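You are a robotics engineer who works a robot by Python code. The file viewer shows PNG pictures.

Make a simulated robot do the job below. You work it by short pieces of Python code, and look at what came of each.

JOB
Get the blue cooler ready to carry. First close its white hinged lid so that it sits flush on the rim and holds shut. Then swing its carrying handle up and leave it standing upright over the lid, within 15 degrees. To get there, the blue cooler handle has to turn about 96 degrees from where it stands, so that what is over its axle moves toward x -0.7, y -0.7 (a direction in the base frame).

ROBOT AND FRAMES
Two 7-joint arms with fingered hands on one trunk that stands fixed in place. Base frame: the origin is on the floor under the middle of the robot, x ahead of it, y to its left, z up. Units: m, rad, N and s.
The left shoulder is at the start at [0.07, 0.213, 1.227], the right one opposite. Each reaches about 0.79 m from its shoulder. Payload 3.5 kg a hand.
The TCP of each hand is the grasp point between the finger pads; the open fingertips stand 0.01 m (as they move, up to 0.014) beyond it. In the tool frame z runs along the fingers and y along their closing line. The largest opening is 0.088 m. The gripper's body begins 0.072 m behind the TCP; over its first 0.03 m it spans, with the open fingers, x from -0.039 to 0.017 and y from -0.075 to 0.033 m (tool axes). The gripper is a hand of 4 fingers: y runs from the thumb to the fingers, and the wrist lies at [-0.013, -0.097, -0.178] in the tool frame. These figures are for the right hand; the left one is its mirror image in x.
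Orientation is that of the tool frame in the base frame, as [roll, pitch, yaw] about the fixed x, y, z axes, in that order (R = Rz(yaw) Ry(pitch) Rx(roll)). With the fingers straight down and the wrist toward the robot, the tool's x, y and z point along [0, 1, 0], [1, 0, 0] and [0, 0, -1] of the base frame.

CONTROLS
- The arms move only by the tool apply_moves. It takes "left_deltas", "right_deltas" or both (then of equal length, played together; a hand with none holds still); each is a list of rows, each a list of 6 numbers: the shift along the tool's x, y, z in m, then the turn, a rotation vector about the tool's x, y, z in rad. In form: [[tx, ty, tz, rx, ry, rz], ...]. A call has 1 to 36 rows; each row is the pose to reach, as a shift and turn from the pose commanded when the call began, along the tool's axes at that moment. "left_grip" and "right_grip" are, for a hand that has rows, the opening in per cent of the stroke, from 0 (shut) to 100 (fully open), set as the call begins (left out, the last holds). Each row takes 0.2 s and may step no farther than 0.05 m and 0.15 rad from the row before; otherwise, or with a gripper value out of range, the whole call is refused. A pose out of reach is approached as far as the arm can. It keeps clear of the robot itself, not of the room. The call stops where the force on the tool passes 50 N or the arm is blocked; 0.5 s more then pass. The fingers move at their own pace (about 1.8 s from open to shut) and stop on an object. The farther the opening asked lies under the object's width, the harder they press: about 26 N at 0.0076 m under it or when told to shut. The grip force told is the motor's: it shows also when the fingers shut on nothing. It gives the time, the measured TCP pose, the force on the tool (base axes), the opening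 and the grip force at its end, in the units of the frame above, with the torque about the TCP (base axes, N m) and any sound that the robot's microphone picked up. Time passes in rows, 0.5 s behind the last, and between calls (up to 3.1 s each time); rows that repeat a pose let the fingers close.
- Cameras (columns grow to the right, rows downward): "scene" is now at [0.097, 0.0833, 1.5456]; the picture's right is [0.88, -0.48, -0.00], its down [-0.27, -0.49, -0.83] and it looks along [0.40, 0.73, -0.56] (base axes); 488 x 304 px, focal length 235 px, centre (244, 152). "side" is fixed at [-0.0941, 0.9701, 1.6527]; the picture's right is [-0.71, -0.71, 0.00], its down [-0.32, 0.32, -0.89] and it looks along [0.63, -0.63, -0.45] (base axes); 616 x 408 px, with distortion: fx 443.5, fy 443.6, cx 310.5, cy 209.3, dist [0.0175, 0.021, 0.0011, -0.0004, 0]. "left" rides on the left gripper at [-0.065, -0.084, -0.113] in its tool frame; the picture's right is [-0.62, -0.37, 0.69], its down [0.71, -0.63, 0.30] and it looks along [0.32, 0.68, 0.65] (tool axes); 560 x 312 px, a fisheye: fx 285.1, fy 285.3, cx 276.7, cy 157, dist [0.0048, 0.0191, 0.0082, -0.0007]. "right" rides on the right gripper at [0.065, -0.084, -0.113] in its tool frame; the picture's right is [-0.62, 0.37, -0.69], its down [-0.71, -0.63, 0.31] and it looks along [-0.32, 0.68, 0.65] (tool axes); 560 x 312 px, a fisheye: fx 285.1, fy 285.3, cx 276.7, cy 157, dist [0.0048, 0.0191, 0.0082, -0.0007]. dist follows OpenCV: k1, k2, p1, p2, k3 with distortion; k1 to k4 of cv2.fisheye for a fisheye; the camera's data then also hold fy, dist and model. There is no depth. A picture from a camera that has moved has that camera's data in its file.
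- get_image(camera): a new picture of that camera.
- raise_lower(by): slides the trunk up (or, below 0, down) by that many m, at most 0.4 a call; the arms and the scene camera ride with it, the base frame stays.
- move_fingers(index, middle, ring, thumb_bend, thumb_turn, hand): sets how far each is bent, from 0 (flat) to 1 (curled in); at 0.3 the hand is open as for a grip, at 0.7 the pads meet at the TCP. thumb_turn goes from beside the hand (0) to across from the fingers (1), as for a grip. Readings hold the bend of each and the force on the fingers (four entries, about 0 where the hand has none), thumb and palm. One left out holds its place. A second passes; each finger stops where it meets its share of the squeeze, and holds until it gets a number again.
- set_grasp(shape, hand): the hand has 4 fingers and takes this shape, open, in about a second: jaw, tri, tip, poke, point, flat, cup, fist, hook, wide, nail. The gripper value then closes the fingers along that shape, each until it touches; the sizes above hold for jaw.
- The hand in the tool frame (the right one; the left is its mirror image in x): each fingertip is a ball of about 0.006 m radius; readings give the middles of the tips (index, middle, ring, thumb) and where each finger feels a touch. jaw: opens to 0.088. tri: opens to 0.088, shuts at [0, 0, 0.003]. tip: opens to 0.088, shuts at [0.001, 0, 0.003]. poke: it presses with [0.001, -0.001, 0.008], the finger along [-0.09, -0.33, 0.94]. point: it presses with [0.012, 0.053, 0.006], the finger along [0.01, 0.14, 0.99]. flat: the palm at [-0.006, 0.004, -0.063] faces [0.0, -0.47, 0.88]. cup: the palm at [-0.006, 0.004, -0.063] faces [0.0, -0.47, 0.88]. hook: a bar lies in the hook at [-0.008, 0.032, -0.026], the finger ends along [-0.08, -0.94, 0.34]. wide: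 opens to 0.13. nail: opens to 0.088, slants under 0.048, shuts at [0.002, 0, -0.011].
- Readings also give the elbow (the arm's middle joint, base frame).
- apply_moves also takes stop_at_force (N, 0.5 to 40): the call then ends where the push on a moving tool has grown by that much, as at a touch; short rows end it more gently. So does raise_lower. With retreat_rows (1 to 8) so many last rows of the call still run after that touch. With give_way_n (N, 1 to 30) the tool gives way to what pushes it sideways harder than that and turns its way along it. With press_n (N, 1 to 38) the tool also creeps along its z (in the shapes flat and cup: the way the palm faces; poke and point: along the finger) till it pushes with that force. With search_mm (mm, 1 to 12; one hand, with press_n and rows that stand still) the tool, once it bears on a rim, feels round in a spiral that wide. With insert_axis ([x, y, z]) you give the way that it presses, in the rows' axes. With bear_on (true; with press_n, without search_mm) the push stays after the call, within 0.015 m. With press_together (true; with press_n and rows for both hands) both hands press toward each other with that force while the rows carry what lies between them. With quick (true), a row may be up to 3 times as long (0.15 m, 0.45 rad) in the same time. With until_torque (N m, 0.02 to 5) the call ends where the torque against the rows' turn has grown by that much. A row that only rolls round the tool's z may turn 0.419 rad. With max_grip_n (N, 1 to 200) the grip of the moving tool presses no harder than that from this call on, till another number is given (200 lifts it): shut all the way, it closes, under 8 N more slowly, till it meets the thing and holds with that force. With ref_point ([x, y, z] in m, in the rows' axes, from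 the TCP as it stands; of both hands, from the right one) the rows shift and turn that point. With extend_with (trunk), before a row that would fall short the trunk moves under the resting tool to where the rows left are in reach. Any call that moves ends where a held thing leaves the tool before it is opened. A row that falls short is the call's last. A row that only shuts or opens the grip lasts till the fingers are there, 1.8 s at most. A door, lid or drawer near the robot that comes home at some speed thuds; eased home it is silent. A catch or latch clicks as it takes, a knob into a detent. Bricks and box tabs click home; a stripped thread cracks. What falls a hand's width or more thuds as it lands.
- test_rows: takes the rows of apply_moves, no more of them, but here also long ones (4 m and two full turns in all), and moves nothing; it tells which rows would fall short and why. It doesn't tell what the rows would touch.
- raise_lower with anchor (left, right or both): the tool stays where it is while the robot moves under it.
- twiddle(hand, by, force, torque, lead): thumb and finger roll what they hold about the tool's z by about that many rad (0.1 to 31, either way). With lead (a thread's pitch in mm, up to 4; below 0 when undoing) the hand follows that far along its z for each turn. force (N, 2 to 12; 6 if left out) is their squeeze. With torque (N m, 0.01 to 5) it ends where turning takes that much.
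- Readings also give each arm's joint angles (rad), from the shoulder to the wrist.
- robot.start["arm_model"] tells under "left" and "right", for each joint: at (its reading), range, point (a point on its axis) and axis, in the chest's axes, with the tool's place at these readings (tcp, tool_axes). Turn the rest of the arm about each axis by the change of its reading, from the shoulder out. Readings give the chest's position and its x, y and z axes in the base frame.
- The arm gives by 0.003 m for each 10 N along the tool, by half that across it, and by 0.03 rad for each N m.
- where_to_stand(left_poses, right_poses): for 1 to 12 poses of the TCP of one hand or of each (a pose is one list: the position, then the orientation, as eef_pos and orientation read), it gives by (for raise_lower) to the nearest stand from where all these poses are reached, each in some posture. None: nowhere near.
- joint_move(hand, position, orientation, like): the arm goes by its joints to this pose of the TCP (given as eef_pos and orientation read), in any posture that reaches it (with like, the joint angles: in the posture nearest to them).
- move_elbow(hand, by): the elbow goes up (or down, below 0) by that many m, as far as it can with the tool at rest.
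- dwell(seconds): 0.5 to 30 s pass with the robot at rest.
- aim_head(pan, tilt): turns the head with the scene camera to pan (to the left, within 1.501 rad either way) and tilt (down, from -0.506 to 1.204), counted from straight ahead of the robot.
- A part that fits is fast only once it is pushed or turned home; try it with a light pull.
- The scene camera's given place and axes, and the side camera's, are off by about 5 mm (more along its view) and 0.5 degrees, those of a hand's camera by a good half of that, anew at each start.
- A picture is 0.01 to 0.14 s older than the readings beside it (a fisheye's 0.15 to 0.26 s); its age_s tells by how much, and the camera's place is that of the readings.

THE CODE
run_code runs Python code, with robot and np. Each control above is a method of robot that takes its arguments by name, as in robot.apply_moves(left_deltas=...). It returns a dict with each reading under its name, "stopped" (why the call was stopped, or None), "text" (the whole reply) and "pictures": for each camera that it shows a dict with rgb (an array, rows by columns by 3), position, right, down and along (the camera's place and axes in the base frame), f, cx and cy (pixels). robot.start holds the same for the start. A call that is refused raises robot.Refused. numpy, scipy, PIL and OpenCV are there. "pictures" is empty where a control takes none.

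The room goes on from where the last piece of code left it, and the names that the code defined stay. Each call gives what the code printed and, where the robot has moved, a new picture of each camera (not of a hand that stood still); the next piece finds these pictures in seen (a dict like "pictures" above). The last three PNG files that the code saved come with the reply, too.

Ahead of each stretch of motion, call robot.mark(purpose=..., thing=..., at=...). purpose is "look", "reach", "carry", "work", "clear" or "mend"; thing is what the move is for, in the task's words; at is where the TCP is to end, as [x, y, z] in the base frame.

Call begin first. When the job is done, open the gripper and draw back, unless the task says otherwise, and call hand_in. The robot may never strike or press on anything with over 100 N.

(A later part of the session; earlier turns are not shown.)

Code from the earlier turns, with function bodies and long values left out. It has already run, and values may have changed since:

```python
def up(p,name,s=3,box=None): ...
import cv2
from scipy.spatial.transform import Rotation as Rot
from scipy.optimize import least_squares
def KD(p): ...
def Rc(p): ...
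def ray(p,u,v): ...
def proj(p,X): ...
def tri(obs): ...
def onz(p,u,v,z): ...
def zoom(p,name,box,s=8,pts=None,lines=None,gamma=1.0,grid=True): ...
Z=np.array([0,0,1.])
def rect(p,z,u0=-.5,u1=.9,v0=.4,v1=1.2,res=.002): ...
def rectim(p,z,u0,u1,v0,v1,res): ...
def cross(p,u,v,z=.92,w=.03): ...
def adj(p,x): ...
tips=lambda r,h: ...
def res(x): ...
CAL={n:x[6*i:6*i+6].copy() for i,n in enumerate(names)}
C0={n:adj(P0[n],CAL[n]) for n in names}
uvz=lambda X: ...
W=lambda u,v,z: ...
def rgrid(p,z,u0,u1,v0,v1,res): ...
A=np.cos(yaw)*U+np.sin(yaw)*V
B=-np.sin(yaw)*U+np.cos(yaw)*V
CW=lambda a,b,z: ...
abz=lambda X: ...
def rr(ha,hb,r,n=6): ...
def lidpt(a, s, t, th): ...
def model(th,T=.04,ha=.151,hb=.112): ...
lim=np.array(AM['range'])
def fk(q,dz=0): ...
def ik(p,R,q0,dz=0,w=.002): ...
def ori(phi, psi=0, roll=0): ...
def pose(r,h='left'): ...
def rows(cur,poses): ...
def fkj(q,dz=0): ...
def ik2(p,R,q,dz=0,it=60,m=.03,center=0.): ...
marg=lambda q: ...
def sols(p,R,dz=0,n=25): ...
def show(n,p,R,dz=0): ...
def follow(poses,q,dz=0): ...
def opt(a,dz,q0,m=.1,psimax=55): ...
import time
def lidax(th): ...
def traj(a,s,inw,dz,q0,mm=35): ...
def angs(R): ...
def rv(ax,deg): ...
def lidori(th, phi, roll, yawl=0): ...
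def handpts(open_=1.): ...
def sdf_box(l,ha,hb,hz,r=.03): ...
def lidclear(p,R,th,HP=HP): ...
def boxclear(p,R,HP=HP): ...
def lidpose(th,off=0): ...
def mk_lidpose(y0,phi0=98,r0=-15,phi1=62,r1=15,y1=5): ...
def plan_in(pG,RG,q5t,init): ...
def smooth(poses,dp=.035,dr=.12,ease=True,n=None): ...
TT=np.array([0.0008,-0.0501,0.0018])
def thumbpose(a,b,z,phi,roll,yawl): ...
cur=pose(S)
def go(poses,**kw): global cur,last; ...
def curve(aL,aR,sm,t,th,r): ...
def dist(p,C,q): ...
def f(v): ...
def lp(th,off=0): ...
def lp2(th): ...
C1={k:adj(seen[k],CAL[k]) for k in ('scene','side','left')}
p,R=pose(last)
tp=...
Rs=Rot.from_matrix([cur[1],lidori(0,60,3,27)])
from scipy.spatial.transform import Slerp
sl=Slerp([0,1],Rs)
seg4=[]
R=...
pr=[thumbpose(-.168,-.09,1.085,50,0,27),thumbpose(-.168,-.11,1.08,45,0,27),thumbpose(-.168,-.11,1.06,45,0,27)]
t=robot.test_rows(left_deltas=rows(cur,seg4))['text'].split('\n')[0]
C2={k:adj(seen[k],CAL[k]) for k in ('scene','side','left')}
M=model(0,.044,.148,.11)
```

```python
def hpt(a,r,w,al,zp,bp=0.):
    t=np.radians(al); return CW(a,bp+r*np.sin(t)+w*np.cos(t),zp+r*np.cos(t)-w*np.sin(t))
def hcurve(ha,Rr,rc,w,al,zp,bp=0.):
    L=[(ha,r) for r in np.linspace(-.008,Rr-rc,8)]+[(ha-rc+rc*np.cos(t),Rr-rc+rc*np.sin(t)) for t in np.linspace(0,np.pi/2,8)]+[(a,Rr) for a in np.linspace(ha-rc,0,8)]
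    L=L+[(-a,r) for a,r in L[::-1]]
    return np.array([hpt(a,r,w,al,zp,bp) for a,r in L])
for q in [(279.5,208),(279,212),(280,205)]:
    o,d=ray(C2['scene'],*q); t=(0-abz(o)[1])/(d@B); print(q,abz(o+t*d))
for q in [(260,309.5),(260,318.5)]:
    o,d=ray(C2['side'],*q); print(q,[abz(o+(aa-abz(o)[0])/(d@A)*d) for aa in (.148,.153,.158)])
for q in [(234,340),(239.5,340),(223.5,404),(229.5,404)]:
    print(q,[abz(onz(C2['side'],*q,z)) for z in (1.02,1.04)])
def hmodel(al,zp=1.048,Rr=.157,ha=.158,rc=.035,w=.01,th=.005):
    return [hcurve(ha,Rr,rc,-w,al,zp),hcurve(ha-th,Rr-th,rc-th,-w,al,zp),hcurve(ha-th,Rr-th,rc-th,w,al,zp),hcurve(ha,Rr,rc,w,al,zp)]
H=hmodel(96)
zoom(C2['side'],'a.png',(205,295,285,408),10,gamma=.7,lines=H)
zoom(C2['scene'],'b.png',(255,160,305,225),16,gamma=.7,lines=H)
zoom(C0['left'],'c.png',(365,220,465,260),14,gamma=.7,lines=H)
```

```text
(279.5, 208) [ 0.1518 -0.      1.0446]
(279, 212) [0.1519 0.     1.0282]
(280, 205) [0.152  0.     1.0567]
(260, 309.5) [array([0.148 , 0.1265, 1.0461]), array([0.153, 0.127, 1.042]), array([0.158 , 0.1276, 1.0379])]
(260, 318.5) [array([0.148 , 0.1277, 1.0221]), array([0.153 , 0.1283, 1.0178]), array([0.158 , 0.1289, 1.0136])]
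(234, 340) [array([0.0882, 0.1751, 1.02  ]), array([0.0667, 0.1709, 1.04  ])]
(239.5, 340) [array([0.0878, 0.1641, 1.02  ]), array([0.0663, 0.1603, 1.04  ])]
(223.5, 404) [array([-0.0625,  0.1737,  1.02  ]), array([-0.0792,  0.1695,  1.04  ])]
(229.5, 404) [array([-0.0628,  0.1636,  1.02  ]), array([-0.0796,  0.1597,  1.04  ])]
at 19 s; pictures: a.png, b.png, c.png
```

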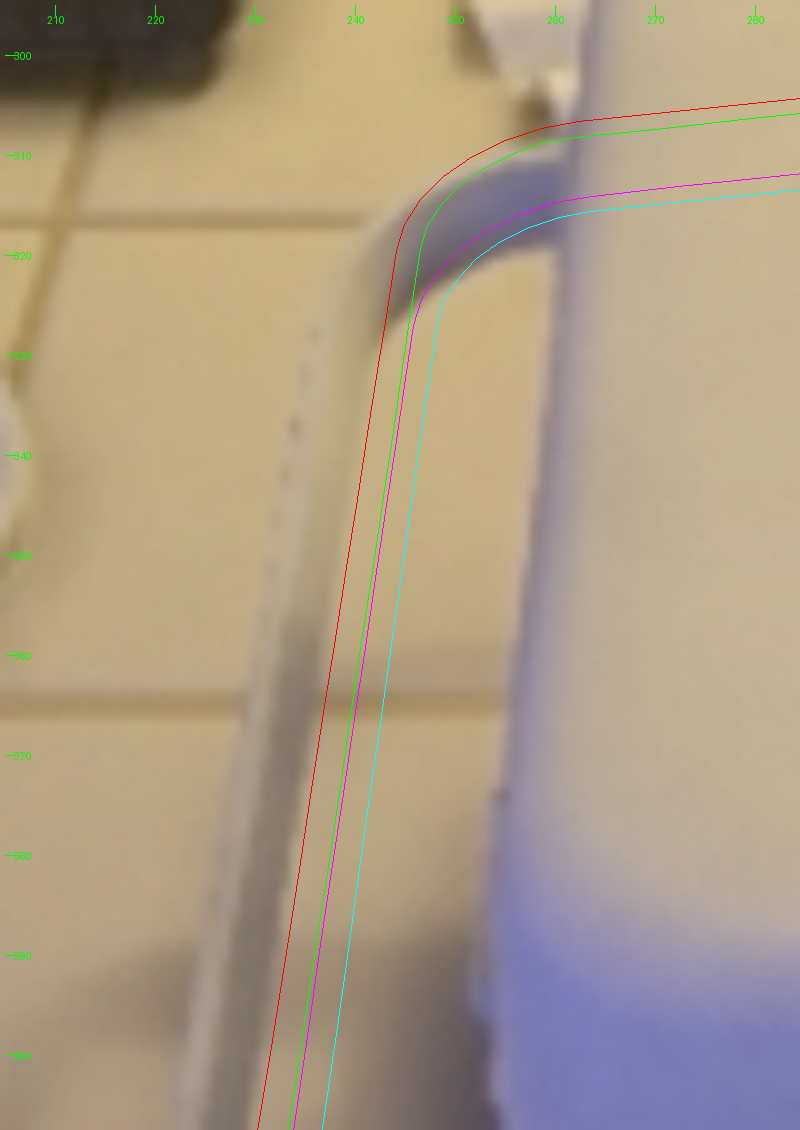

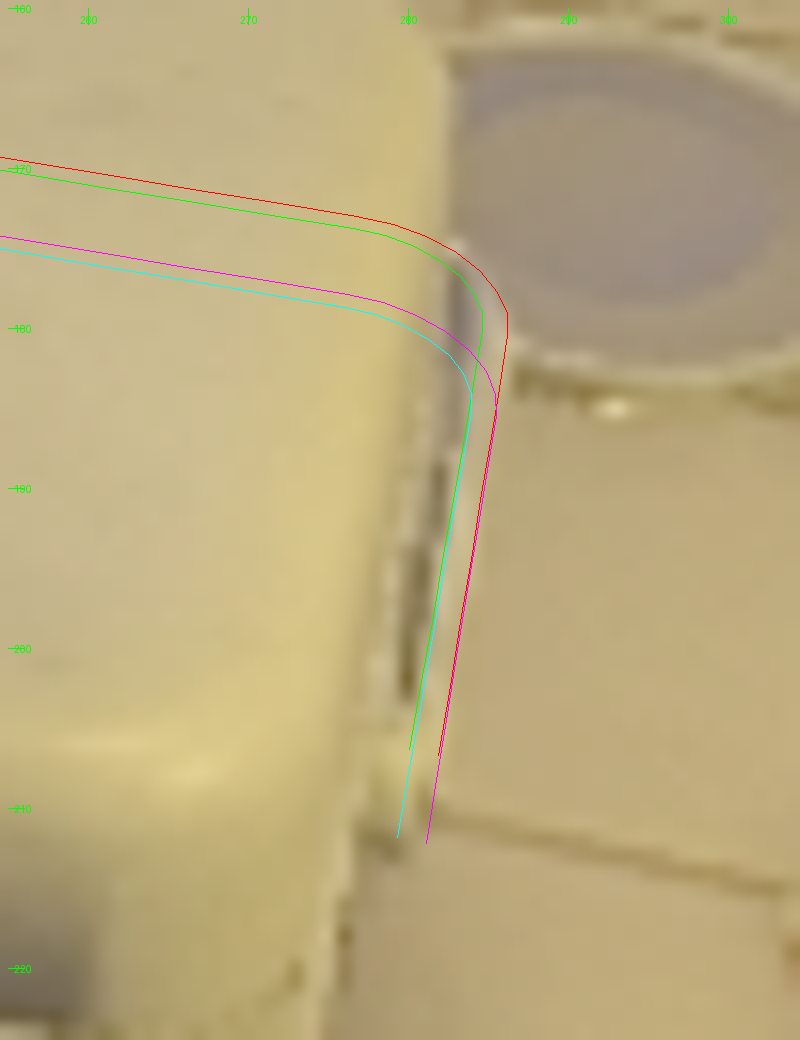

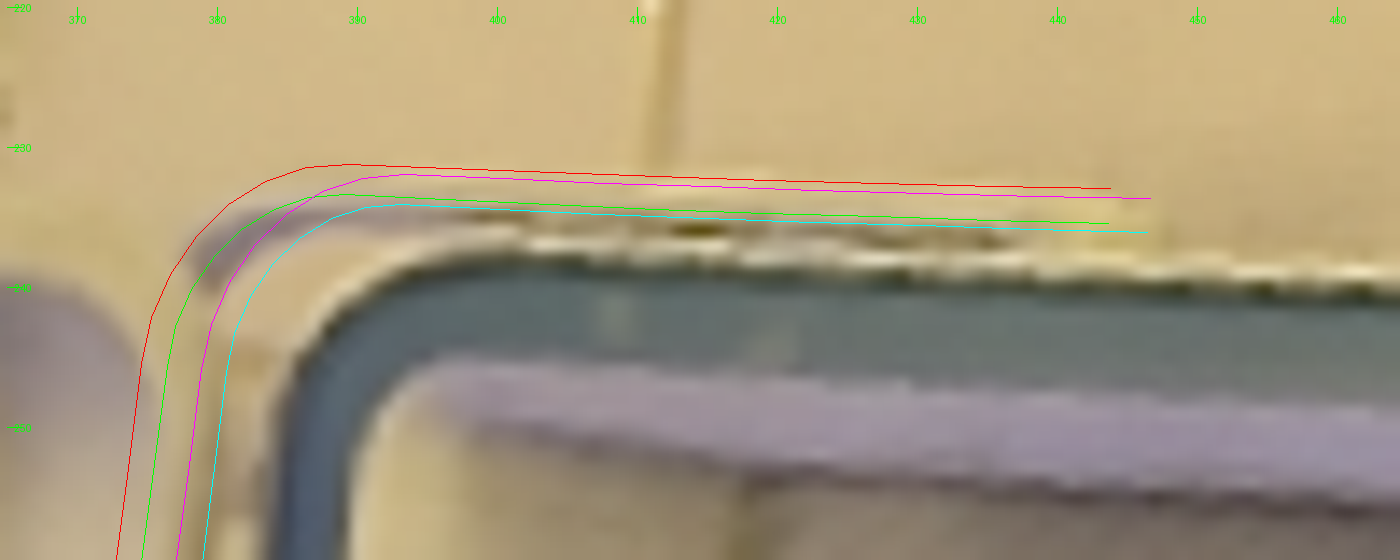

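```python
ZP,RS,BP=1.044,.1675,0.
def hand2(o):
    y=.006+.044*o; L=[]
    for xf in (-.006,.009,.023):
        L+=[(xf,y,.003,.0065),(xf,.0125+.0315*o+.002,-.015,.0075),(xf,.021+.02*o,-.032,.008),(xf,.024,-.062,.011)]
    L+=[(0,-y-.0005,.002,.007),(0,-.012-.035*o,-.016,.008),(0,-.02-.022*o,-.038,.011),(0,-.03-.005*o,-.06,.017)]
    for t in np.linspace(0,2*np.pi,10,endpoint=False):
        for cy,cz in ((-.04,-.1),(-.055,-.12)):
            L.append((.013+.03*np.cos(t),cy-.8*.03*np.sin(t),cz+.6*.03*np.sin(t),.011))
    L+=[(-.069,-.092,-.121,.024),(.013,-.097,-.178,.045)]
    return np.array(L)
def coolclear(p,R,HP):
    X=p+HP[:,:3]@R.T; l=(X-CW(0,0,1.027))@np.array([A,B,Z]).T; f=.01
    return sdf_box(l,.149-f,.111-f,.112-f,.025)-f-HP[:,3]
def strapclear(p,R,HP,al):
    X=np.array([abz(x) for x in p+HP[:,:3]@R.T]); t=np.radians(al); b=X[:,1]-BP; z=X[:,2]-ZP
    d=np.abs(np.c_[b*np.sin(t)+z*np.cos(t)-RS,b*np.cos(t)-z*np.sin(t)])-[.003,.01]
    return np.linalg.norm(np.maximum(d,0),axis=1)+np.minimum(d.max(1),0)-HP[:,3]
AH=.02; OP=.34
def hpose(al,ys=None):
    phi=np.interp(al,[0,20,45,60,96],[3,-13,-33,-37,-35]); zs=np.interp(al,[0,30,45,65,80,96],[-.011,-.010,-.007,-.007,-.013,-.019])
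    R=ori(phi); g=np.radians(90-al-phi)
    if ys is None:
        zc=zs+.01*np.cos(g)-.003*np.sin(g)
        ys=(.044*OP+.13*max(0,-zc))-(.01*np.sin(g)+.003*np.cos(g))
    return hpt(AH,RS,0,al,ZP,BP)-R@np.array([0,ys,zs]),R
H2=hand2(OP); qq=np.array([2.1,.8,-.6,.7,-.5,-1.1,.3])
for al in (96,85,75,65,60,55,50,45,35,25,10,0):
    p,R=hpose(al); c=coolclear(p,R,H2); s=strapclear(p,R,H2,al); qq,e=ik2(p,R,qq,center=.1)
    print(al,np.round(abz(p),3),'cool f/th/body %.3f %.3f %.3f'%(c[:12].min(),c[12:16].min(),c[16:].min()),'strap f/th %.3f %.3f'%(s[:12].min(),s[12:16].min()),np.round(qq,2),round(e,4))
appr=[(CW(AH,.160,1.15),ori(-17)),(CW(AH,.168,1.095),ori(-23)),(CW(AH,.168,1.055),ori(-27)),(CW(AH,.161,1.028),ori(-31)),hpose(96,.003)]
H3=hand2(.42)
for p,R in appr:
    c=coolclear(p,R,H3); s=strapclear(p,R,H3,96); qq,e=ik2(p,R,qq,center=.1)
    print(np.round(abz(p),3),'cool f/th/body %.3f %.3f %.3f'%(c[:12].min(),c[12:16].min(),c[16:].min()),'strap f/th %.3f %.3f'%(s[:12].min(),s[12:16].min()),np.round(qq,2),round(e,4))
transit=[cur,(CW(-.158,-.055,1.175),lidori(0,55,3,32)),(CW(-.135,-.01,1.225),ori(35,42)),(CW(-.07,.08,1.235),ori(10,20)),(CW(0,.145,1.195),ori(-10,4)),appr[0]]
tr_=smooth(transit); print(len(tr_),[round(float(coolclear(p,R,hand2(1)).min()),3) for p,R in tr_])
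print(robot.test_rows(left_deltas=rows(cur,tr_+appr[1:]+[hpose(al) for al in (85,70,55,40,25,10,0)]))['text'])
```

```text
96 [0.02  0.148 1.016] cool f/th/body 0.046 0.012 0.022 strap f/th 0.002 0.019 [ 2.08  0.81 -0.6   0.72 -0.49 -1.12  0.32] 0.0
85 [0.02  0.152 1.051] cool f/th/body 0.050 0.016 0.034 strap f/th 0.003 0.015 [ 2.12  0.82 -0.57  0.64 -0.45 -1.24  0.29] 0.0
75 [0.02  0.15  1.082] cool f/th/body 0.048 0.014 0.053 strap f/th 0.004 0.012 [ 2.18  0.81 -0.57  0.62 -0.41 -1.33  0.26] 0.0
65 [0.02  0.143 1.112] cool f/th/body 0.041 0.007 0.076 strap f/th 0.002 0.012 [ 2.27  0.78 -0.62  0.65 -0.39 -1.38  0.25] 0.0
60 [0.02  0.137 1.125] cool f/th/body 0.034 0.002 0.085 strap f/th 0.002 0.012 [ 2.33  0.76 -0.66  0.7  -0.4  -1.38  0.25] 0.0
55 [0.02  0.129 1.138] cool f/th/body 0.027 0.004 0.094 strap f/th 0.002 0.012 [ 2.4   0.71 -0.75  0.8  -0.47 -1.33  0.29] 0.0
50 [0.02  0.12  1.149] cool f/th/body 0.018 0.013 0.104 strap f/th 0.002 0.012 [ 2.46  0.65 -0.84  0.89 -0.56 -1.27  0.35] 0.0
45 [0.02 0.11 1.16] cool f/th/body 0.013 0.024 0.113 strap f/th 0.001 0.012 [ 2.51  0.6  -0.93  0.97 -0.67 -1.21  0.42] 0.0
35 [0.02  0.087 1.176] cool f/th/body 0.019 0.037 0.127 strap f/th 0.003 0.013 [ 2.54  0.38 -1.2   1.26 -0.87 -0.89  0.46] 0.0
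25 [0.02  0.062 1.188] cool f/th/body 0.033 0.046 0.136 strap f/th 0.002 0.013 [ 2.52  0.18 -1.38  1.54 -0.95 -0.63  0.39] 0.0
10 [0.02  0.022 1.199] cool f/th/body 0.049 0.053 0.137 strap f/th 0.001 0.013 [ 2.51 -0.04 -1.55  1.93 -0.99 -0.33  0.21] 0.0
0 [ 0.02  -0.006  1.2  ] cool f/th/body 0.053 0.051 0.130 strap f/th 0.001 0.013 [ 2.5  -0.16 -1.65  2.16 -1.02 -0.16  0.08] 0.0
[0.02 0.16 1.15] cool f/th/body 0.066 0.026 0.100 strap f/th 0.098 0.115 [ 2.37  0.53 -1.16  0.96 -0.91 -0.76  0.58] 0.0
[0.02  0.168 1.095] cool f/th/body 0.072 0.026 0.058 strap f/th 0.044 0.062 [ 2.25  0.68 -0.96  0.8  -0.81 -0.9   0.56] 0.0
[0.02  0.168 1.055] cool f/th/body 0.071 0.027 0.035 strap f/th 0.012 0.027 [ 2.15  0.76 -0.81  0.71 -0.73 -0.98  0.51] 0.0
[0.02  0.161 1.028] cool f/th/body 0.063 0.021 0.028 strap f/th 0.006 0.018 [ 2.07  0.81 -0.68  0.66 -0.66 -1.06  0.46] 0.0
[0.02  0.153 1.013] cool f/th/body 0.054 0.014 0.024 strap f/th 0.010 0.016 [ 2.01  0.84 -0.55  0.62 -0.56 -1.16  0.38] 0.0
17 [0.015, 0.024, 0.034, 0.043, 0.048, 0.053, 0.059, 0.065, 0.071, 0.076, 0.079, 0.08, 0.077, 0.067, 0.049, 0.029, 0.018]
left hand would fall short: row 8, 9, 10, 11, 12, 13, 14, 15, 16, 17, 18, 19, 20, 21, 22, 23, 24, 25, 26, 27, 28 (row 8: joint 2, 5 at its end (1 is at the shoulder); short by 0.022 m and 0.122 rad; another posture of the arm reaches the last pose; with extend_with the robot looks for a place from which the rows are in reach)
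left fingertips at the last pose, as now bent (base frame): [[0.347, 0.545, 1.2], [0.338, 0.556, 1.201], [0.328, 0.565, 1.204], [0.276, 0.477, 1.197]]
at 19 s; pictures: scene, side
```

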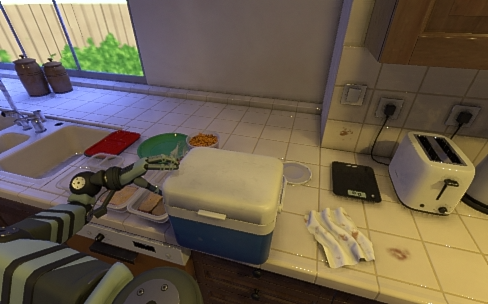

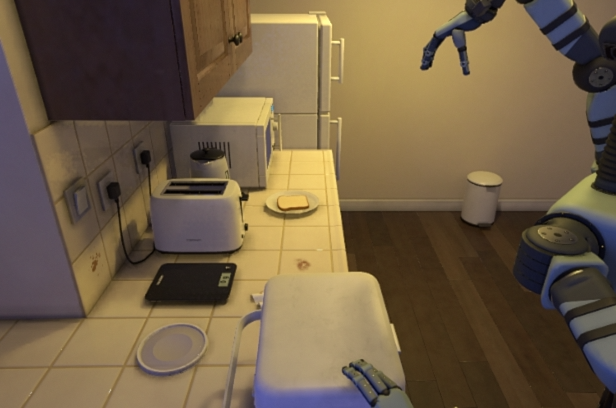

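```python
qC=np.array(last['left_joint angles']); H1=hand2(1.)
def armpts(Pt):
    return np.array([np.r_[Pt[3]+(Pt[5]-Pt[3])*f,.05] for f in (0,.33,.66)])
def plan_j(q0,pE,RE,qE,N=8,q5t=None):
    def f(xx):
        Q=np.vstack([q0,xx.reshape(-1,7)]); r=[]; PP=[]; RR=[]
        for i,q in enumerate(Q):
            p,R,Pt,_=fkj(q); PP.append(p); RR.append(R.ravel())
            if 0<i<N:
                need=.025 if i==1 else .045
                r+=list(60*np.maximum(0,need-coolclear(p,R,H1)))
                r+=list(60*np.maximum(0,.04-coolclear(np.zeros(3),np.eye(3),armpts(Pt))))
                if q5t is not None: r.append(.7*(q[4]-q5t))
            if i>0: r+=list(2*np.maximum(0,.3-np.minimum(q-lim[:,0],lim[:,1]-q)))
        r+=list(200*(p-pE))+list(30*cv2.Rodrigues(R@RE.T)[0].ravel())
        return np.r_[r,np.diff(Q,axis=0).ravel(),(12*np.diff(PP,axis=0)).ravel(),10*np.diff(PP,2,axis=0).ravel(),1.5*np.diff(RR,axis=0).ravel()]
    init=np.array([q0+(qE-q0)*i/N for i in range(1,N+1)])
    so=least_squares(f,init.ravel(),max_nfev=30); return np.vstack([q0,so.x.reshape(-1,7)])
TV={}
for q5t in (None,-.5):
    Qt=plan_j(qC,*appr[0],np.array([2.45,.7,-.7,1.05,-.3,-.8,.1]),q5t=q5t); TV[q5t]=Qt
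    for q in Qt:
        p,R,Pt,_=fkj(q); print(np.round(q,2),np.round(abz(p),3),np.round(coolclear(p,R,H1).min(),3),np.round(np.array([A,B,Z])@R[:,2],2))
    tr_=smooth([cur]+[fkj(q)[:2] for q in Qt[1:-1]]+[appr[0]]); print(len(tr_))
    print(robot.test_rows(left_deltas=rows(cur,tr_+appr[1:]+[hpose(al) for al in (80,60,40,20,0)]))['text'].split('\n')[0])
```

```text
[ 1.58  2.39  0.98  1.32 -1.25 -1.22 -0.84] [-0.144 -0.058  1.129] 0.009 [ 0.77  0.37 -0.52]
[ 1.52  2.31  1.38  1.38 -0.67 -1.19 -0.89] [-0.112  0.007  1.209] 0.02 [ 0.82  0.26 -0.51]
[ 1.64  2.17  1.55  1.34 -0.12 -1.1  -1.08] [-0.079  0.065  1.232] 0.044 [ 0.86  0.21 -0.47]
[ 1.85  2.    1.6   1.22  0.4  -0.96 -1.29] [-0.044  0.119  1.23 ] 0.046 [ 0.87  0.18 -0.46]
[ 2.15  1.8   1.53  1.    0.85 -0.77 -1.5 ] [-0.014  0.163  1.218] 0.045 [ 0.85  0.14 -0.5 ]
[ 2.51  1.55  1.2   0.7   1.14 -0.61 -1.62] [0.007 0.19  1.202] 0.051 [ 0.76  0.06 -0.65]
[ 2.62  1.3   0.81  0.6   1.19 -0.57 -1.48] [0.017 0.195 1.189] 0.052 [ 0.54 -0.04 -0.84]
[ 2.58  1.08  0.49  0.63  1.22 -0.57 -1.28] [0.02  0.185 1.176] 0.044 [ 0.28 -0.15 -0.95]
[ 2.49  0.9   0.28  0.72  1.29 -0.57 -1.1 ] [0.02 0.16 1.15] 0.018 [ 0.   -0.29 -0.96]
22
left hand would fall short: row 30, 31 (row 30: joint 2, 5 at its end (1 is at the shoulder); short by 0.056 m and 0.297 rad; another posture of the arm reaches the last pose; with extend_with the robot looks for a place from which the rows are in reach)
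[ 1.58  2.39  0.98  1.32 -1.25 -1.22 -0.84] [-0.144 -0.058  1.129] 0.009 [ 0.77  0.37 -0.52]
[ 1.71  2.2   1.24  1.03 -0.97 -1.47 -0.63] [-0.158 -0.001  1.175] 0.024 [ 0.79  0.22 -0.57]
[ 1.82  1.92  1.36  0.64 -0.84 -1.68 -0.42] [-0.154  0.051  1.213] 0.042 [ 0.82  0.1  -0.57]
[ 2.09  1.67  1.12  0.32 -0.79 -1.77 -0.28] [-0.123  0.096  1.223] 0.043 [ 0.82  0.01 -0.57]
[ 2.36  1.52  0.61  0.22 -0.7  -1.7  -0.25] [-0.088  0.129  1.215] 0.045 [ 0.74 -0.08 -0.67]
[ 2.55  1.37  0.09  0.27 -0.6  -1.57 -0.2 ] [-0.057  0.154  1.203] 0.047 [ 0.58 -0.18 -0.79]
[ 2.65  1.17 -0.36  0.46 -0.49 -1.4  -0.13] [-0.03   0.168  1.19 ] 0.05 [ 0.39 -0.28 -0.88]
[ 2.67  0.88 -0.68  0.78 -0.36 -1.16 -0.05] [-0.004  0.17   1.175] 0.044 [ 0.19 -0.32 -0.93]
[ 2.57  0.56 -0.81  1.13 -0.19 -0.89  0.05] [0.02 0.16 1.15] 0.019 [ 0.   -0.29 -0.96]
21
left hand would fall short: row 12, 13, 14, 15, 29, 30 (row 12: joint 3 at its end (1 is at the shoulder); short by 0.005 m and 0.035 rad; another posture of the arm reaches the last pose; with extend_with the robot looks for a place from which the rows are in reach)
at 19 s; pictures: scene, side
```

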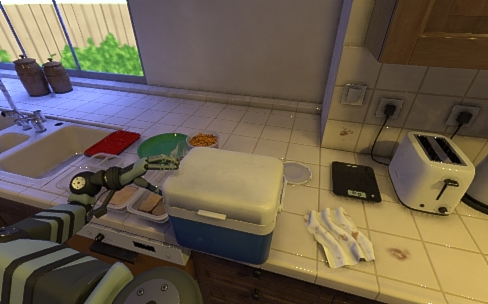

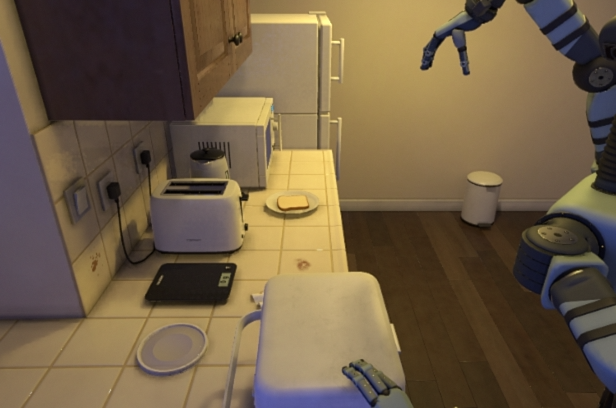

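```python
lift=[cur,(CW(-.15,-.045,1.165),lidori(0,60,3,27)),(CW(-.135,0.0,1.235),lidori(0,62,3,24))]
lf_=smooth(lift,dp=.035); print(len(lf_),robot.test_rows(left_deltas=rows(cur,lf_))['text'].split('\n')[0])
qL=qC.copy()
for p,R in lf_: qL,e=ik2(p,R,qL)
print(np.round(qL,2),e)
pT,RT=CW(AH,.15,1.21),ori(-10)
for seed in ([2.5,.35,-1.4,1.0,-1.0,-.6,.6],[2.65,.5,-.9,1.2,-.3,-.8,.1],[2.7,.7,-.3,1.1,.5,-.8,-.4],[2.6,.9,.2,.8,1.2,-.6,-1.]):
    qT,e=ik2(pT,RT,np.array(seed)); o=[]
    for fr in np.linspace(0,1,11):
        p,R,Pt,_=fkj(qL+(qT-qL)*fr); o.append(np.r_[abz(p),coolclear(p,R,H1).min(),coolclear(np.zeros(3),np.eye(3),armpts(Pt)).min()])
    print(np.round(qT,2),e); print(np.round(np.array(o).T,2))
```

```text
6 every row is in reach
[ 1.56  2.23  1.36  1.16 -1.1  -1.28 -0.62] 1.1988853377463212e-05
[ 2.44  0.39 -1.36  1.07 -1.03 -0.63  0.63] 0.0001302467728813981
[[-0.13 -0.06  0.01  0.07  0.12  0.14  0.14  0.12  0.09  0.05  0.02]
 [-0.    0.03  0.04  0.04  0.03  0.02  0.03  0.05  0.08  0.12  0.15]
 [ 1.24  1.17  1.11  1.06  1.02  0.99  0.98  0.99  1.03  1.1   1.21]
 [ 0.05 -0.02 -0.07 -0.11 -0.1  -0.09 -0.08 -0.08 -0.08 -0.03  0.07]
 [ 0.14  0.06 -0.01 -0.06 -0.07 -0.06 -0.04  0.    0.06  0.14  0.22]]
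[ 2.7   0.43 -0.94  1.24 -0.29 -0.81  0.1 ] 2.2447730216679153e-05
[[-0.13 -0.06  0.02  0.1   0.16  0.19  0.2   0.18  0.15  0.09  0.02]
 [-0.    0.03  0.05  0.05  0.04  0.03  0.04  0.06  0.09  0.13  0.15]
 [ 1.24  1.18  1.13  1.1   1.07  1.04  1.03  1.03  1.05  1.11  1.21]
 [ 0.05 -0.01 -0.05 -0.08 -0.07 -0.07 -0.06 -0.05 -0.04 -0.02  0.07]
 [ 0.14  0.06 -0.01 -0.05 -0.05 -0.03 -0.01  0.03  0.09  0.15  0.23]]
[ 2.85  0.62 -0.46  1.2   0.58 -0.77 -0.49] 5.174010857763915e-06
[[-0.13 -0.07  0.01  0.08  0.14  0.19  0.21  0.2   0.16  0.1   0.02]
 [-0.    0.04  0.07  0.08  0.09  0.09  0.09  0.1   0.12  0.14  0.15]
 [ 1.24  1.19  1.15  1.12  1.1   1.08  1.07  1.07  1.09  1.14  1.21]
 [ 0.05 -0.   -0.03 -0.05 -0.05 -0.03 -0.03 -0.01 -0.02  0.    0.07]
 [ 0.14  0.07  0.01 -0.03 -0.03 -0.01  0.02  0.06  0.11  0.16  0.23]]
[ 2.78  0.89  0.19  0.93  1.29 -0.45 -1.02] 3.620525438899054e-05
[[-0.13 -0.09 -0.04  0.02  0.07  0.12  0.14  0.14  0.12  0.08  0.02]
 [-0.    0.05  0.1   0.14  0.16  0.17  0.18  0.18  0.18  0.17  0.15]
 [ 1.24  1.21  1.18  1.15  1.13  1.11  1.1   1.1   1.12  1.16  1.21]
 [ 0.05  0.02 -0.01 -0.02 -0.03 -0.    0.02  0.02  0.02  0.02  0.07]
 [ 0.14  0.08  0.04 -0.   -0.02 -0.    0.03  0.06  0.11  0.16  0.21]]
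at 19 s; pictures: scene, side
```

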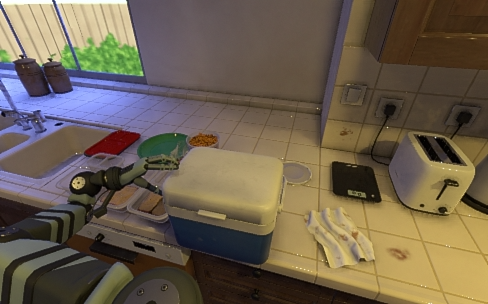

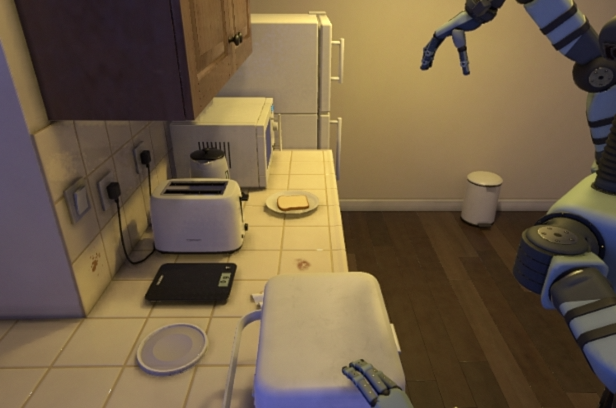

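```python
def mk_h(phi0,roll0,AH=.02):
    def hp(al,ys=None):
        phi=np.interp(al,[0,45,60,96],[phi0,-34,-37,-35]); zs=np.interp(al,[0,30,45,65,80,96],[-.013,-.011,-.007,-.006,-.013,-.019])
        roll=np.interp(al,[0,45,60],[roll0,roll0*.2,0])
        R=ori(phi)@rv([0,1,0],-roll); g=np.radians(90-al-phi)
        if ys is None:
            zc=zs+.01*np.cos(g)-.003*np.sin(g)
            ys=(.044*OP+.13*max(0,-zc))-(.01*np.sin(g)+.003*abs(np.cos(g)))
        return hpt(AH,RS,0,al,ZP,BP)-R@np.array([0,ys,zs]),R
    return hp
print(np.array([A,B,Z])@mk_h(0,20)(0)[1][:,2])
tr_=smooth([cur]+[fkj(q)[:2] for q in TV[None][1:-1]]+[appr[0]])
for phi0,roll0 in [(-15,0),(-15,20),(0,25),(-25,10),(-10,35)]:
    hp=mk_h(phi0,roll0)
    print(phi0,roll0,robot.test_rows(left_deltas=rows(cur,tr_+appr[1:]+[hp(al) for al in (80,60,45,35,25,15,7,0)]))['text'].split('\n')[0])
```

```text
[ 0.342   0.     -0.9397]
-15 0 left hand would fall short: row 30, 31, 32, 33, 34 (row 30: joint 2, 5 at its end (1 is at the shoulder); short by 0.006 m and 0.017 rad; another posture of the arm reaches the last pose; with extend_with the robot looks for a place from which the rows are in reach)
-15 20 left hand would fall short: row 31, 32, 33, 34 (row 31: joint 2, 5 at its end (1 is at the shoulder); short by 0.029 m and 0.087 rad; another posture of the arm reaches the last pose; with extend_with the robot looks for a place from which the rows are in reach)
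0 25 left hand would fall short: row 30, 31, 32, 33, 34 (row 30: joint 2, 5 at its end (1 is at the shoulder); short by 0.007 m and 0.035 rad; another posture of the arm reaches the last pose; with extend_with the robot looks for a place from which the rows are in reach)
-25 10 left hand would fall short: row 31, 32, 33, 34 (row 31: joint 2, 5 at its end (1 is at the shoulder); short by 0.023 m and 0.035 rad; another posture of the arm reaches the last pose; with extend_with the robot looks for a place from which the rows are in reach)
-10 35 left hand would fall short: row 31, 32, 33, 34 (row 31: joint 2, 5 at its end (1 is at the shoulder); short by 0.027 m and 0.122 rad; another posture of the arm reaches the last pose; with extend_with the robot looks for a place from which the rows are in reach)
at 19 s; pictures: scene, side
```

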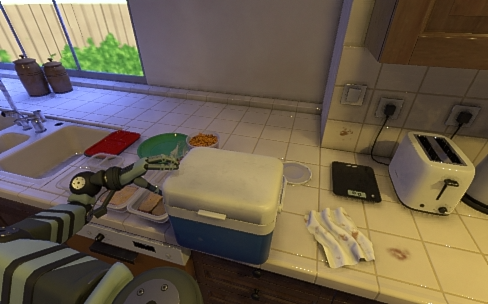

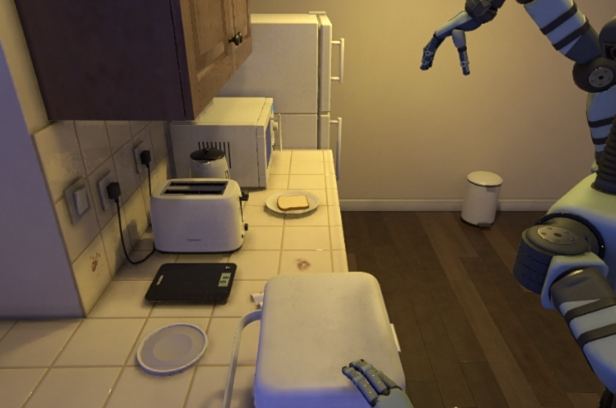

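```python
def best_flip(p,R):
    b=(9,None)
    for s in ([-.3,2.4,2.2,1.4,-1.0,-.6,.4],[-.2,2.3,2.5,1.5,-.3,-.6,-.2],[.2,2.4,1.8,1.6,-1.3,-.4,.2]):
        q,e=ik2(p,R,np.array(s),center=.2)
        if q[1]>1.57 and (e-marg(q)*.001)<b[0]: b=(e-marg(q)*.001,q,e)
    return b
for AHx in (-.08,-.03,.02):
  for phi0,roll0 in [(0,0),(0,25),(20,0),(20,25),(20,-20),(0,-20),(40,0)]:
    hp=mk_h(phi0,roll0,AHx); o=[best_flip(*hp(al)) for al in (96,45,20,0)]
    print(AHx,phi0,roll0,[ (round(b[2],3),round(marg(b[1]),2)) if b[1] is not None else None for b in o],np.round(o[-1][1],2) if o[-1][1] is not None else '')
```

```text
-0.08 0 0 [(np.float64(0.004), np.float64(0.03)), (np.float64(0.0), np.float64(0.27)), (np.float64(0.0), np.float64(0.03)), (np.float64(0.0), np.float64(0.06))] [ 0.79  2.51  2.45  1.99  1.04 -0.25 -0.74]
-0.08 0 25 [(np.float64(0.004), np.float64(0.03)), (np.float64(0.0), np.float64(0.3)), (np.float64(0.0), np.float64(0.06)), (np.float64(0.0), np.float64(0.13))] [ 1.12  2.44  2.25  1.88  0.98 -0.45 -0.73]
-0.08 20 0 [(np.float64(0.004), np.float64(0.03)), (np.float64(0.0), np.float64(0.27)), (np.float64(0.0), np.float64(0.08)), (np.float64(0.0), np.float64(0.14))] [ 1.29  2.42  2.31  2.25  1.13  0.17 -0.79]
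-0.08 20 25 [(np.float64(0.004), np.float64(0.03)), (np.float64(0.0), np.float64(0.3)), (np.float64(0.0), np.float64(0.13)), (np.float64(0.0), np.float64(0.14))] [ 1.68  2.43  2.11  2.08  1.06 -0.11 -0.93]
-0.08 20 -20 [(np.float64(0.004), np.float64(0.03)), (np.float64(0.0), np.float64(0.24)), (np.float64(0.0), np.float64(0.03)), (np.float64(0.0), np.float64(0.07))] [ 0.8   2.49  2.5   2.35  1.16  0.36 -0.57]
-0.08 0 -20 [(np.float64(0.004), np.float64(0.03)), (np.float64(0.0), np.float64(0.24)), (np.float64(0.0), np.float64(0.03)), (np.float64(0.012), np.float64(0.03))] [ 0.6   2.54  2.54  2.09  1.11 -0.06 -0.75]
-0.08 40 0 [(np.float64(0.004), np.float64(0.03)), (np.float64(0.0), np.float64(0.27)), (np.float64(0.0), np.float64(0.16)), (np.float64(0.0), np.float64(0.08))] [ 1.91  2.46  1.99  2.43  1.07  0.52 -1.1 ]
-0.03 0 0 [(np.float64(0.0), np.float64(0.03)), (np.float64(0.0), np.float64(0.18)), (np.float64(0.002), np.float64(0.03)), (np.float64(0.003), np.float64(0.03))] [ 0.65  2.54  2.54  2.08  0.95 -0.24 -0.55]
-0.03 0 25 [(np.float64(0.0), np.float64(0.03)), (np.float64(0.0), np.float64(0.22)), (np.float64(0.0), np.float64(0.05)), (np.float64(0.0), np.float64(0.17))] [ 1.08  2.39  2.34  2.    0.98 -0.36 -0.56]
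-0.03 20 0 [(np.float64(0.0), np.float64(0.03)), (np.float64(0.0), np.float64(0.18)), (np.float64(0.0), np.float64(0.04)), (np.float64(0.0), np.float64(0.11))] [ 1.06  2.39  2.45  2.34  1.1   0.22 -0.55]
-0.03 20 25 [(np.float64(0.0), np.float64(0.03)), (np.float64(0.0), np.float64(0.22)), (np.float64(0.0), np.float64(0.13)), (np.float64(0.0), np.float64(0.21))] [ 1.65  2.36  2.13  2.21  1.07 -0.   -0.75]
-0.03 20 -20 [(np.float64(0.0), np.float64(0.03)), (np.float64(0.0), np.float64(0.15)), (np.float64(0.02), np.float64(0.03)), (np.float64(0.02), np.float64(0.03))] [ 0.66  2.54  2.54  2.41  1.02  0.39 -0.45]
-0.03 0 -20 [(np.float64(0.0), np.float64(0.03)), (np.float64(0.0), np.float64(0.15)), (np.float64(0.028), np.float64(0.03)), (np.float64(0.039), np.float64(0.03))] [ 0.59  2.54  2.54  2.16  1.   -0.04 -0.67]
-0.03 40 0 [(np.float64(0.0), np.float64(0.03)), (np.float64(0.0), np.float64(0.18)), (np.float64(0.0), np.float64(0.06)), (np.float64(0.009), np.float64(0.03))] [ 2.07  2.21  1.97  2.48  1.44  0.62 -0.85]
0.02 0 0 [(np.float64(0.0), np.float64(0.03)), (np.float64(0.0), np.float64(0.1)), (np.float64(0.027), np.float64(0.03)), (np.float64(0.026), np.float64(0.03))] [ 0.61  2.54  2.54  2.15  0.82 -0.21 -0.45]
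0.02 0 25 [(np.float64(0.0), np.float64(0.03)), (np.float64(0.0), np.float64(0.13)), (np.float64(0.0), np.float64(0.03)), (np.float64(0.0), np.float64(0.12))] [ 0.97  2.36  2.45  2.1   0.93 -0.29 -0.39]
0.02 20 0 [(np.float64(0.0), np.float64(0.03)), (np.float64(0.0), np.float64(0.1)), (np.float64(0.02), np.float64(0.03)), (np.float64(0.007), np.float64(0.03))] [ 0.71  2.54  2.54  2.4   0.83  0.25 -0.34]
0.02 20 25 [(np.float64(0.0), np.float64(0.03)), (np.float64(0.0), np.float64(0.13)), (np.float64(0.0), np.float64(0.07)), (np.float64(0.0), np.float64(0.2))] [ 1.56  2.26  2.19  2.31  1.07  0.11 -0.57]
0.02 20 -20 [(np.float64(0.0), np.float64(0.03)), (np.float64(0.0), np.float64(0.07)), (np.float64(0.047), np.float64(0.03)), (np.float64(0.047), np.float64(0.03))] [ 0.61  2.54  2.54  2.45  0.9   0.44 -0.42]
0.02 0 -20 [(np.float64(0.0), np.float64(0.03)), (np.float64(0.0), np.float64(0.07)), (np.float64(0.054), np.float64(0.03)), (np.float64(0.065), np.float64(0.03))] [ 0.57  2.54  2.54  2.22  0.88 -0.01 -0.59]
0.02 40 0 [(np.float64(0.0), np.float64(0.03)), (np.float64(0.0), np.float64(0.1)), (np.float64(0.01), np.float64(0.03)), (np.float64(0.023), np.float64(0.03))] [ 1.57  2.04  2.22  2.48  1.44  0.67 -0.51]
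at 19 s; pictures: none, as the robot has not moved
```

```python
hp=mk_h(3,0)
tail=appr[1:]+[hp(al) for al in (70,45,20,0)]
t0=time.time(); CAND={}
for i,(v1,v2) in enumerate([
  ((-.15,.03,1.19,75,72),(-.10,.14,1.21,55,70)),
  ((-.15,.03,1.19,80,75),(-.08,.16,1.21,65,75)),
  ((-.12,.03,1.20,75,75),(-.05,.16,1.21,65,75)),
  ((-.12,.03,1.20,80,60),(-.05,.18,1.21,70,55)),
  ((-.15,.03,1.19,75,55),(-.10,.17,1.21,60,45)),
  ((-.10,.02,1.20,70,75),(-.0,.15,1.21,60,85)),
  ((-.17,.02,1.18,65,65),(-.15,.12,1.20,45,65))]):
    w_=[cur,(CW(-.155,-.04,1.158),ori((60+v1[3])/2,65))]+[(CW(*v[:3]),ori(v[3],v[4])) for v in (v1,v2)]
    v3=((v2[0]+.02)/2,.175,1.2,v2[3]*.35,v2[4]*.5); w_+=[(CW(*v3[:3]),ori(v3[3],v3[4])),appr[0]]
    tr_=smooth(w_,dp=.04,dr=.135); CAND[i]=tr_
    print(i,len(tr_),round(min(coolclear(p,R,H1).min() for p,R in tr_[1:-2]),3),robot.test_rows(left_deltas=rows(cur,tr_+tail))['text'].split('\n')[0][:190])
print(time.time()-t0)
```

```text
0 22 0.007 left hand would fall short: row 4, 29, 30 (row 4: the arm would meet the robot's body; short by 0.028 m and 0.052 rad; another posture of the arm reaches the last pose; with extend_with the 
1 24 0.003 left hand would fall short: row 4, 6, 7, 8, 9, 10, 31, 32 (row 4: the arm would meet the robot's body; short by 0.03 m and 0.105 rad; another posture of the arm reaches the last pose; with e
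2 24 -0.001 left hand would fall short: row 8, 9, 14, 15, 16, 17, 18, 19, 20, 21, 22, 23, 24, 25, 26, 27, 28, 29, 30, 31, 32 (row 8: the arm would meet the robot's body; short by 0.022 m and 0.052 rad; 
3 24 -0.009 left hand would fall short: row 31, 32 (row 31: joint 2, 5 at its end (1 is at the shoulder); short by 0.055 m and 0.314 rad; another posture of the arm reaches the last pose; with extend_wi
4 21 0.006 left hand would fall short: row 28, 29 (row 28: joint 2 at its end (1 is at the shoulder); short by 0.064 m and 0.367 rad; another posture of the arm reaches the last pose; with extend_with 
5 24 -0.003 left hand would fall short: row 8, 9, 10, 11, 31, 32 (row 8: the arm is stretched; short by 0.019 m and 0.035 rad; another posture of the arm reaches the last pose; with extend_with the robo
6 19 0.021 left hand would fall short: row 5, 26, 27 (row 5: the arm would meet the robot's body; short by 0.02 m and 0.07 rad; another posture of the arm reaches the last pose; with extend_with the ro
2.3935446739196777
at 19 s; pictures: scene, side
```

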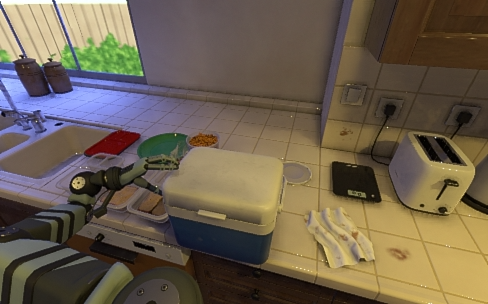

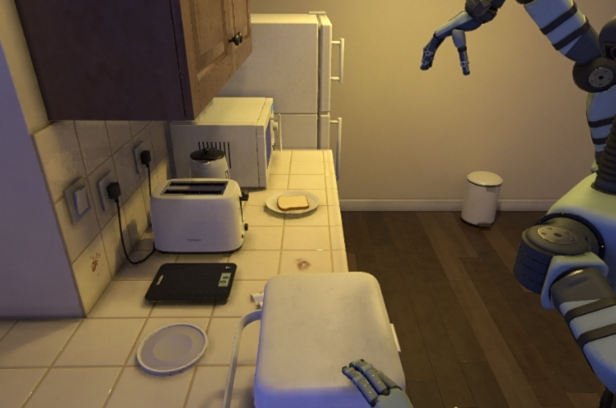

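```python
import re
def mk_appr(AHx,hp):
    return [(CW(AHx,.160,1.15),ori(-17)),(CW(AHx,.168,1.095),ori(-23)),(CW(AHx,.168,1.055),ori(-27)),(CW(AHx,.161,1.028),ori(-31)),hp(96,.003)]
def fails(poses):
    t=robot.test_rows(left_deltas=rows(cur,poses))['text'].split('\n')[0]
    if t.startswith('every'): return [],t
    return [int(v) for v in re.search(r'row ([\d, ]+) \(',t).group(1).split(',')],t
tr0=[cur]+[fkj(q)[:2] for q in TV[None][1:-1]]
for AHx in (-.05,-.02,.02):
  for phi0,roll0 in [(20,25),(30,35),(35,20),(10,40),(45,30)]:
    hp=mk_h(phi0,roll0,AHx); ap=mk_appr(AHx,hp)
    w_=[(p+(AHx-.02)*A*i/8,R) for i,(p,R) in enumerate(tr0)]
    tr_=smooth(w_+[ap[0]],dp=.04,dr=.135)
    f_,t=fails(tr_+ap[1:]+[hp(al) for al in (80,60,45,35,25,15,7,0)]); print(AHx,phi0,roll0,len(tr_),f_,t[t.find('('):][:90])
```

```text
-0.05 20 25 20 [] h
-0.05 30 35 20 [] h
-0.05 35 20 20 [] h
-0.05 10 40 20 [] h
-0.05 45 30 20 [] h
-0.02 20 25 20 [28, 29, 30, 31, 32] (row 28: joint 2, 5 at its end (1 is at the shoulder); short by 0.005 m and 0.035 rad; ano
-0.02 30 35 20 [28, 29, 30, 31, 32] (row 28: joint 2, 5 at its end (1 is at the shoulder); short by 0.005 m and 0.052 rad; ano
-0.02 35 20 20 [28, 29, 30, 31, 32] (row 28: joint 2 at its end (1 is at the shoulder); short by 0.011 m and 0.105 rad; anothe
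-0.02 10 40 20 [] h
-0.02 45 30 20 [28, 29, 30, 31, 32] (row 28: joint 2, 5 at its end (1 is at the shoulder); short by 0.009 m and 0.105 rad; ano
0.02 20 25 20 [28, 29, 30, 31, 32] (row 28: joint 2 at its end (1 is at the shoulder); short by 0.018 m and 0.157 rad; anothe
0.02 30 35 20 [28, 29, 30, 31, 32] (row 28: joint 2 at its end (1 is at the shoulder); short by 0.017 m and 0.175 rad; anothe
0.02 35 20 20 [28, 29, 30, 31, 32] (row 28: joint 2 at its end (1 is at the shoulder); short by 0.017 m and 0.175 rad; anothe
0.02 10 40 20 [28, 29, 30, 31, 32] (row 28: joint 2 at its end (1 is at the shoulder); short by 0.012 m and 0.087 rad; anothe
0.02 45 30 20 [28, 29, 30, 31, 32] (row 28: joint 2, 5 at its end (1 is at the shoulder); short by 0.015 m and 0.192 rad; ano
at 19 s; pictures: scene, side
```

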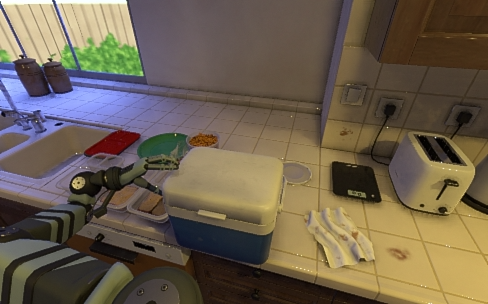

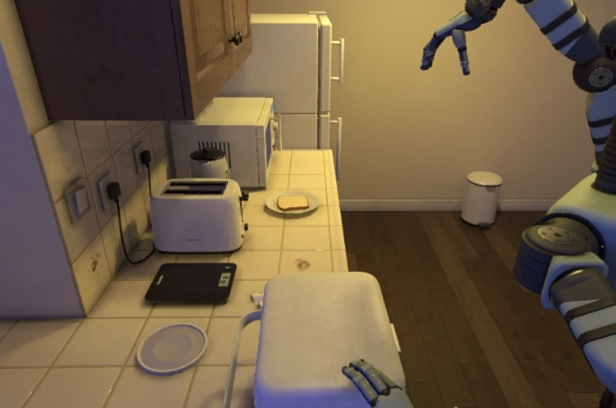

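```python
hp=mk_h(3,0); tail=appr[1:]+[hp(al) for al in (70,45,20,0)]
rng=np.random.default_rng(1); GOOD=[]; n=0; t0=time.time()
while time.time()-t0<50:
    v1=(rng.uniform(-.2,-.05),rng.uniform(-.02,.08),rng.uniform(1.19,1.26),rng.uniform(35,85),rng.uniform(40,85))
    v2=(rng.uniform(-.14,.08),rng.uniform(.09,.2),rng.uniform(1.19,1.27),rng.uniform(0,65),rng.uniform(15,90))
    w_=[cur,(CW(-.15,-.045,1.16),ori((120+v1[3])/3,(126+v1[4])/3))]+[(CW(*v[:3]),ori(v[3],v[4])) for v in (v1,v2)]
    v3=((v2[0]+.04)/3,(v2[1]+.33)/3,1.2,v2[3]*.35-8,v2[4]*.4); w_+=[(CW(*v3[:3]),ori(v3[3],v3[4])),appr[0]]
    tr_=smooth(w_,dp=.04,dr=.135)
    if len(tr_)>27 or min(coolclear(p,R,H1).min() for p,R in tr_[2:-2])<.02: continue
    f_,t=fails(tr_+tail); n+=1
    if len(tr_)+8 not in f_: GOOD.append((f_,v1,v2,tr_)); print(len(tr_),f_,np.round(v1,2),np.round(v2,2),t[t.find('('):][:90])
print(n)
```

```text
26 [16, 17, 18, 19, 20, 21, 22, 23, 24, 25, 26, 27, 28, 29, 30, 31] [-0.16  0.04  1.25 48.36 52.74] [ 0.04  0.17  1.2  52.41 77.34] (row 16: joint 4, 5 at its end (1 is at the shoulder); short by 0.005 m and 0.105 rad; ano
26 [] [-0.15  0.    1.2  58.61 55.4 ] [ 0.07  0.15  1.26 60.1  82.51] h
25 [15, 16, 17, 18, 19, 20] [-0.16 -0.    1.21 36.15 41.88] [-0.04  0.11  1.22 59.36 75.32] (row 15: joint 5 at its end (1 is at the shoulder); short by 0.004 m and 0.192 rad; anothe
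154
at 19 s; pictures: scene, side
```

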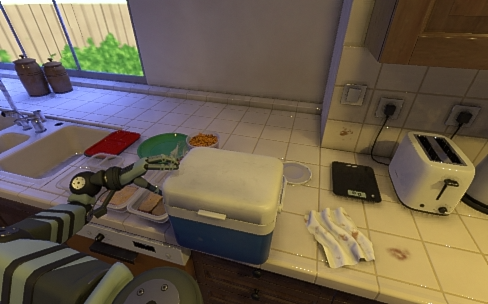

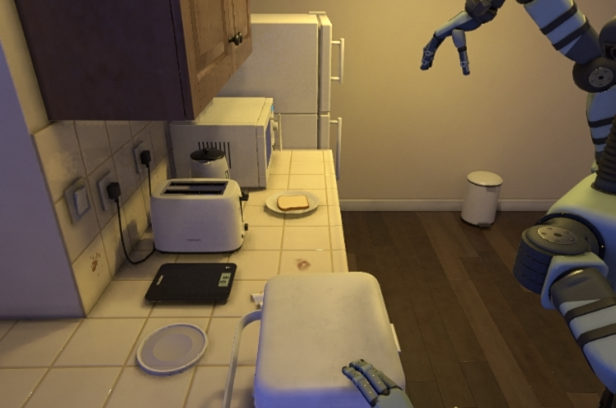

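```python
AH=-.047
hp=mk_h(20,27,AH); ap=mk_appr(AH,hp)
w_=[(p+(AH-.02)*A*i/8,R) for i,(p,R) in enumerate(tr0)]
tr_=smooth(w_+ap[:2],dp=.036,dr=.125)
H3=hand2(.42)
print(len(tr_),[round(float(min(coolclear(p,R,H3).min(),coolclear(p,R,H1).min() if i<10 else 1)),3) for i,(p,R) in enumerate(tr_)])
print(np.round([abz(p) for p,R in tr_],3).T)
f_,t=fails(tr_+ap[2:]+[hp(al) for al in (80,60,45,35,25,15,7,0)]); print(t)
if not f_:
    robot.mark(purpose='reach',thing='blue cooler handle',at=list(map(float,hp(96)[0])))
    r=go(tr_,left_grip=42)
```

```text
23 [-0.004, -0.002, 0.003, 0.023, 0.038, 0.045, 0.047, 0.044, 0.045, 0.049, 0.073, 0.074, 0.074, 0.073, 0.07, 0.067, 0.062, 0.055, 0.046, 0.035, 0.021, 0.023, 0.026]
[[-0.142 -0.137 -0.129 -0.119 -0.107 -0.093 -0.078 -0.063 -0.048 -0.04  -0.036 -0.034 -0.033 -0.033 -0.033 -0.035 -0.037 -0.04  -0.043 -0.046 -0.047
  -0.047 -0.047]
 [-0.048 -0.034 -0.014  0.011  0.04   0.07   0.101  0.132  0.161  0.179  0.188  0.193  0.195  0.195  0.194  0.192  0.188  0.18   0.169  0.162  0.161
   0.165  0.168]
 [ 1.141  1.164  1.191  1.212  1.226  1.233  1.232  1.227  1.219  1.211  1.204  1.198  1.194  1.191  1.186  1.181  1.177  1.175  1.172  1.161  1.138
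   1.11   1.095]]
every row is in reach
time_s: 24.9
left_eef_pos: [0.381, 0.6862, 1.0969]
left_orientation: [-2.743, 0.004, 2.385]
left_contact_force: [-0.2, 0.2, 0.2]
left_ft_torque: [0.01, -0.02, 0.02]
left_width: 0.0352
left_grip_force: 0.1
left_shape: jaw
left_bend: [0.53, 0.53, 0.53, 0.54, 1.0]
left_finger forces: [0.0, 0.0, 0.0, 0.0, 0.1, 0.1]
left_fingertips: [[-0.0044, 0.0239, 0.0037], [0.0087, 0.0241, 0.0029], [0.0225, 0.025, 0.0006], [-0.0004, -0.025, 0.003]]
left_joint angles: [-0.614, 2.354, 2.41, 0.958, -0.017, -0.981, -0.194]
left_elbow: [0.1999, 0.4339, 1.3707]
right_eef_pos: [0.4029, 0.0577, 1.4903]
right_orientation: [-3.139, 0.001, 1.572]
right_contact_force: [0.8, 0.0, 0.3]
right_ft_torque: [-0.01, 0.02, 0.0]
right_width: 0.0874
right_grip_force: 0.1
right_shape: jaw
right_bend: [0.3, 0.3, 0.3, 0.3, 0.97]
right_finger forces: [0.0, 0.1, 0.0, 0.0, 0.1, 0.0]
right_fingertips: [[0.0048, 0.0486, 0.0016], [-0.0082, 0.05, 0.0026], [-0.023, 0.0492, -0.0001], [-0.0001, -0.0495, 0.001]]
right_joint angles: [2.936, -0.298, 0.335, 0.62, -0.789, -1.66, 1.227]
right_elbow: [0.1527, -0.1177, 1.4922]
left joints allow a turn about the tool's z of: [0.349, -1.047]
trunk travel left (down, up): [-0.79, 0.05]
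chest position: [0.0015, 0.003, 1.2271]
chest axes: [[1.0, 0.0, -0.0021], [0.0, 1.0, -0.0025], [0.0021, 0.0025, 1.0]]
head pan, tilt: [1.072, 0.586]
abz [-0.0475  0.1663  1.0969] err [-0.0005 -0.0017  0.0019] 0.31875029369761904
F abz [-0.2827  0.0074  0.2   ] tips [array([-0.043,  0.187,  1.084]), array([-0.056,  0.187,  1.085]), array([-0.07 ,  0.189,  1.087]), array([-0.047,  0.142,  1.104])]
at 25 s; pictures: scene, left, side
```

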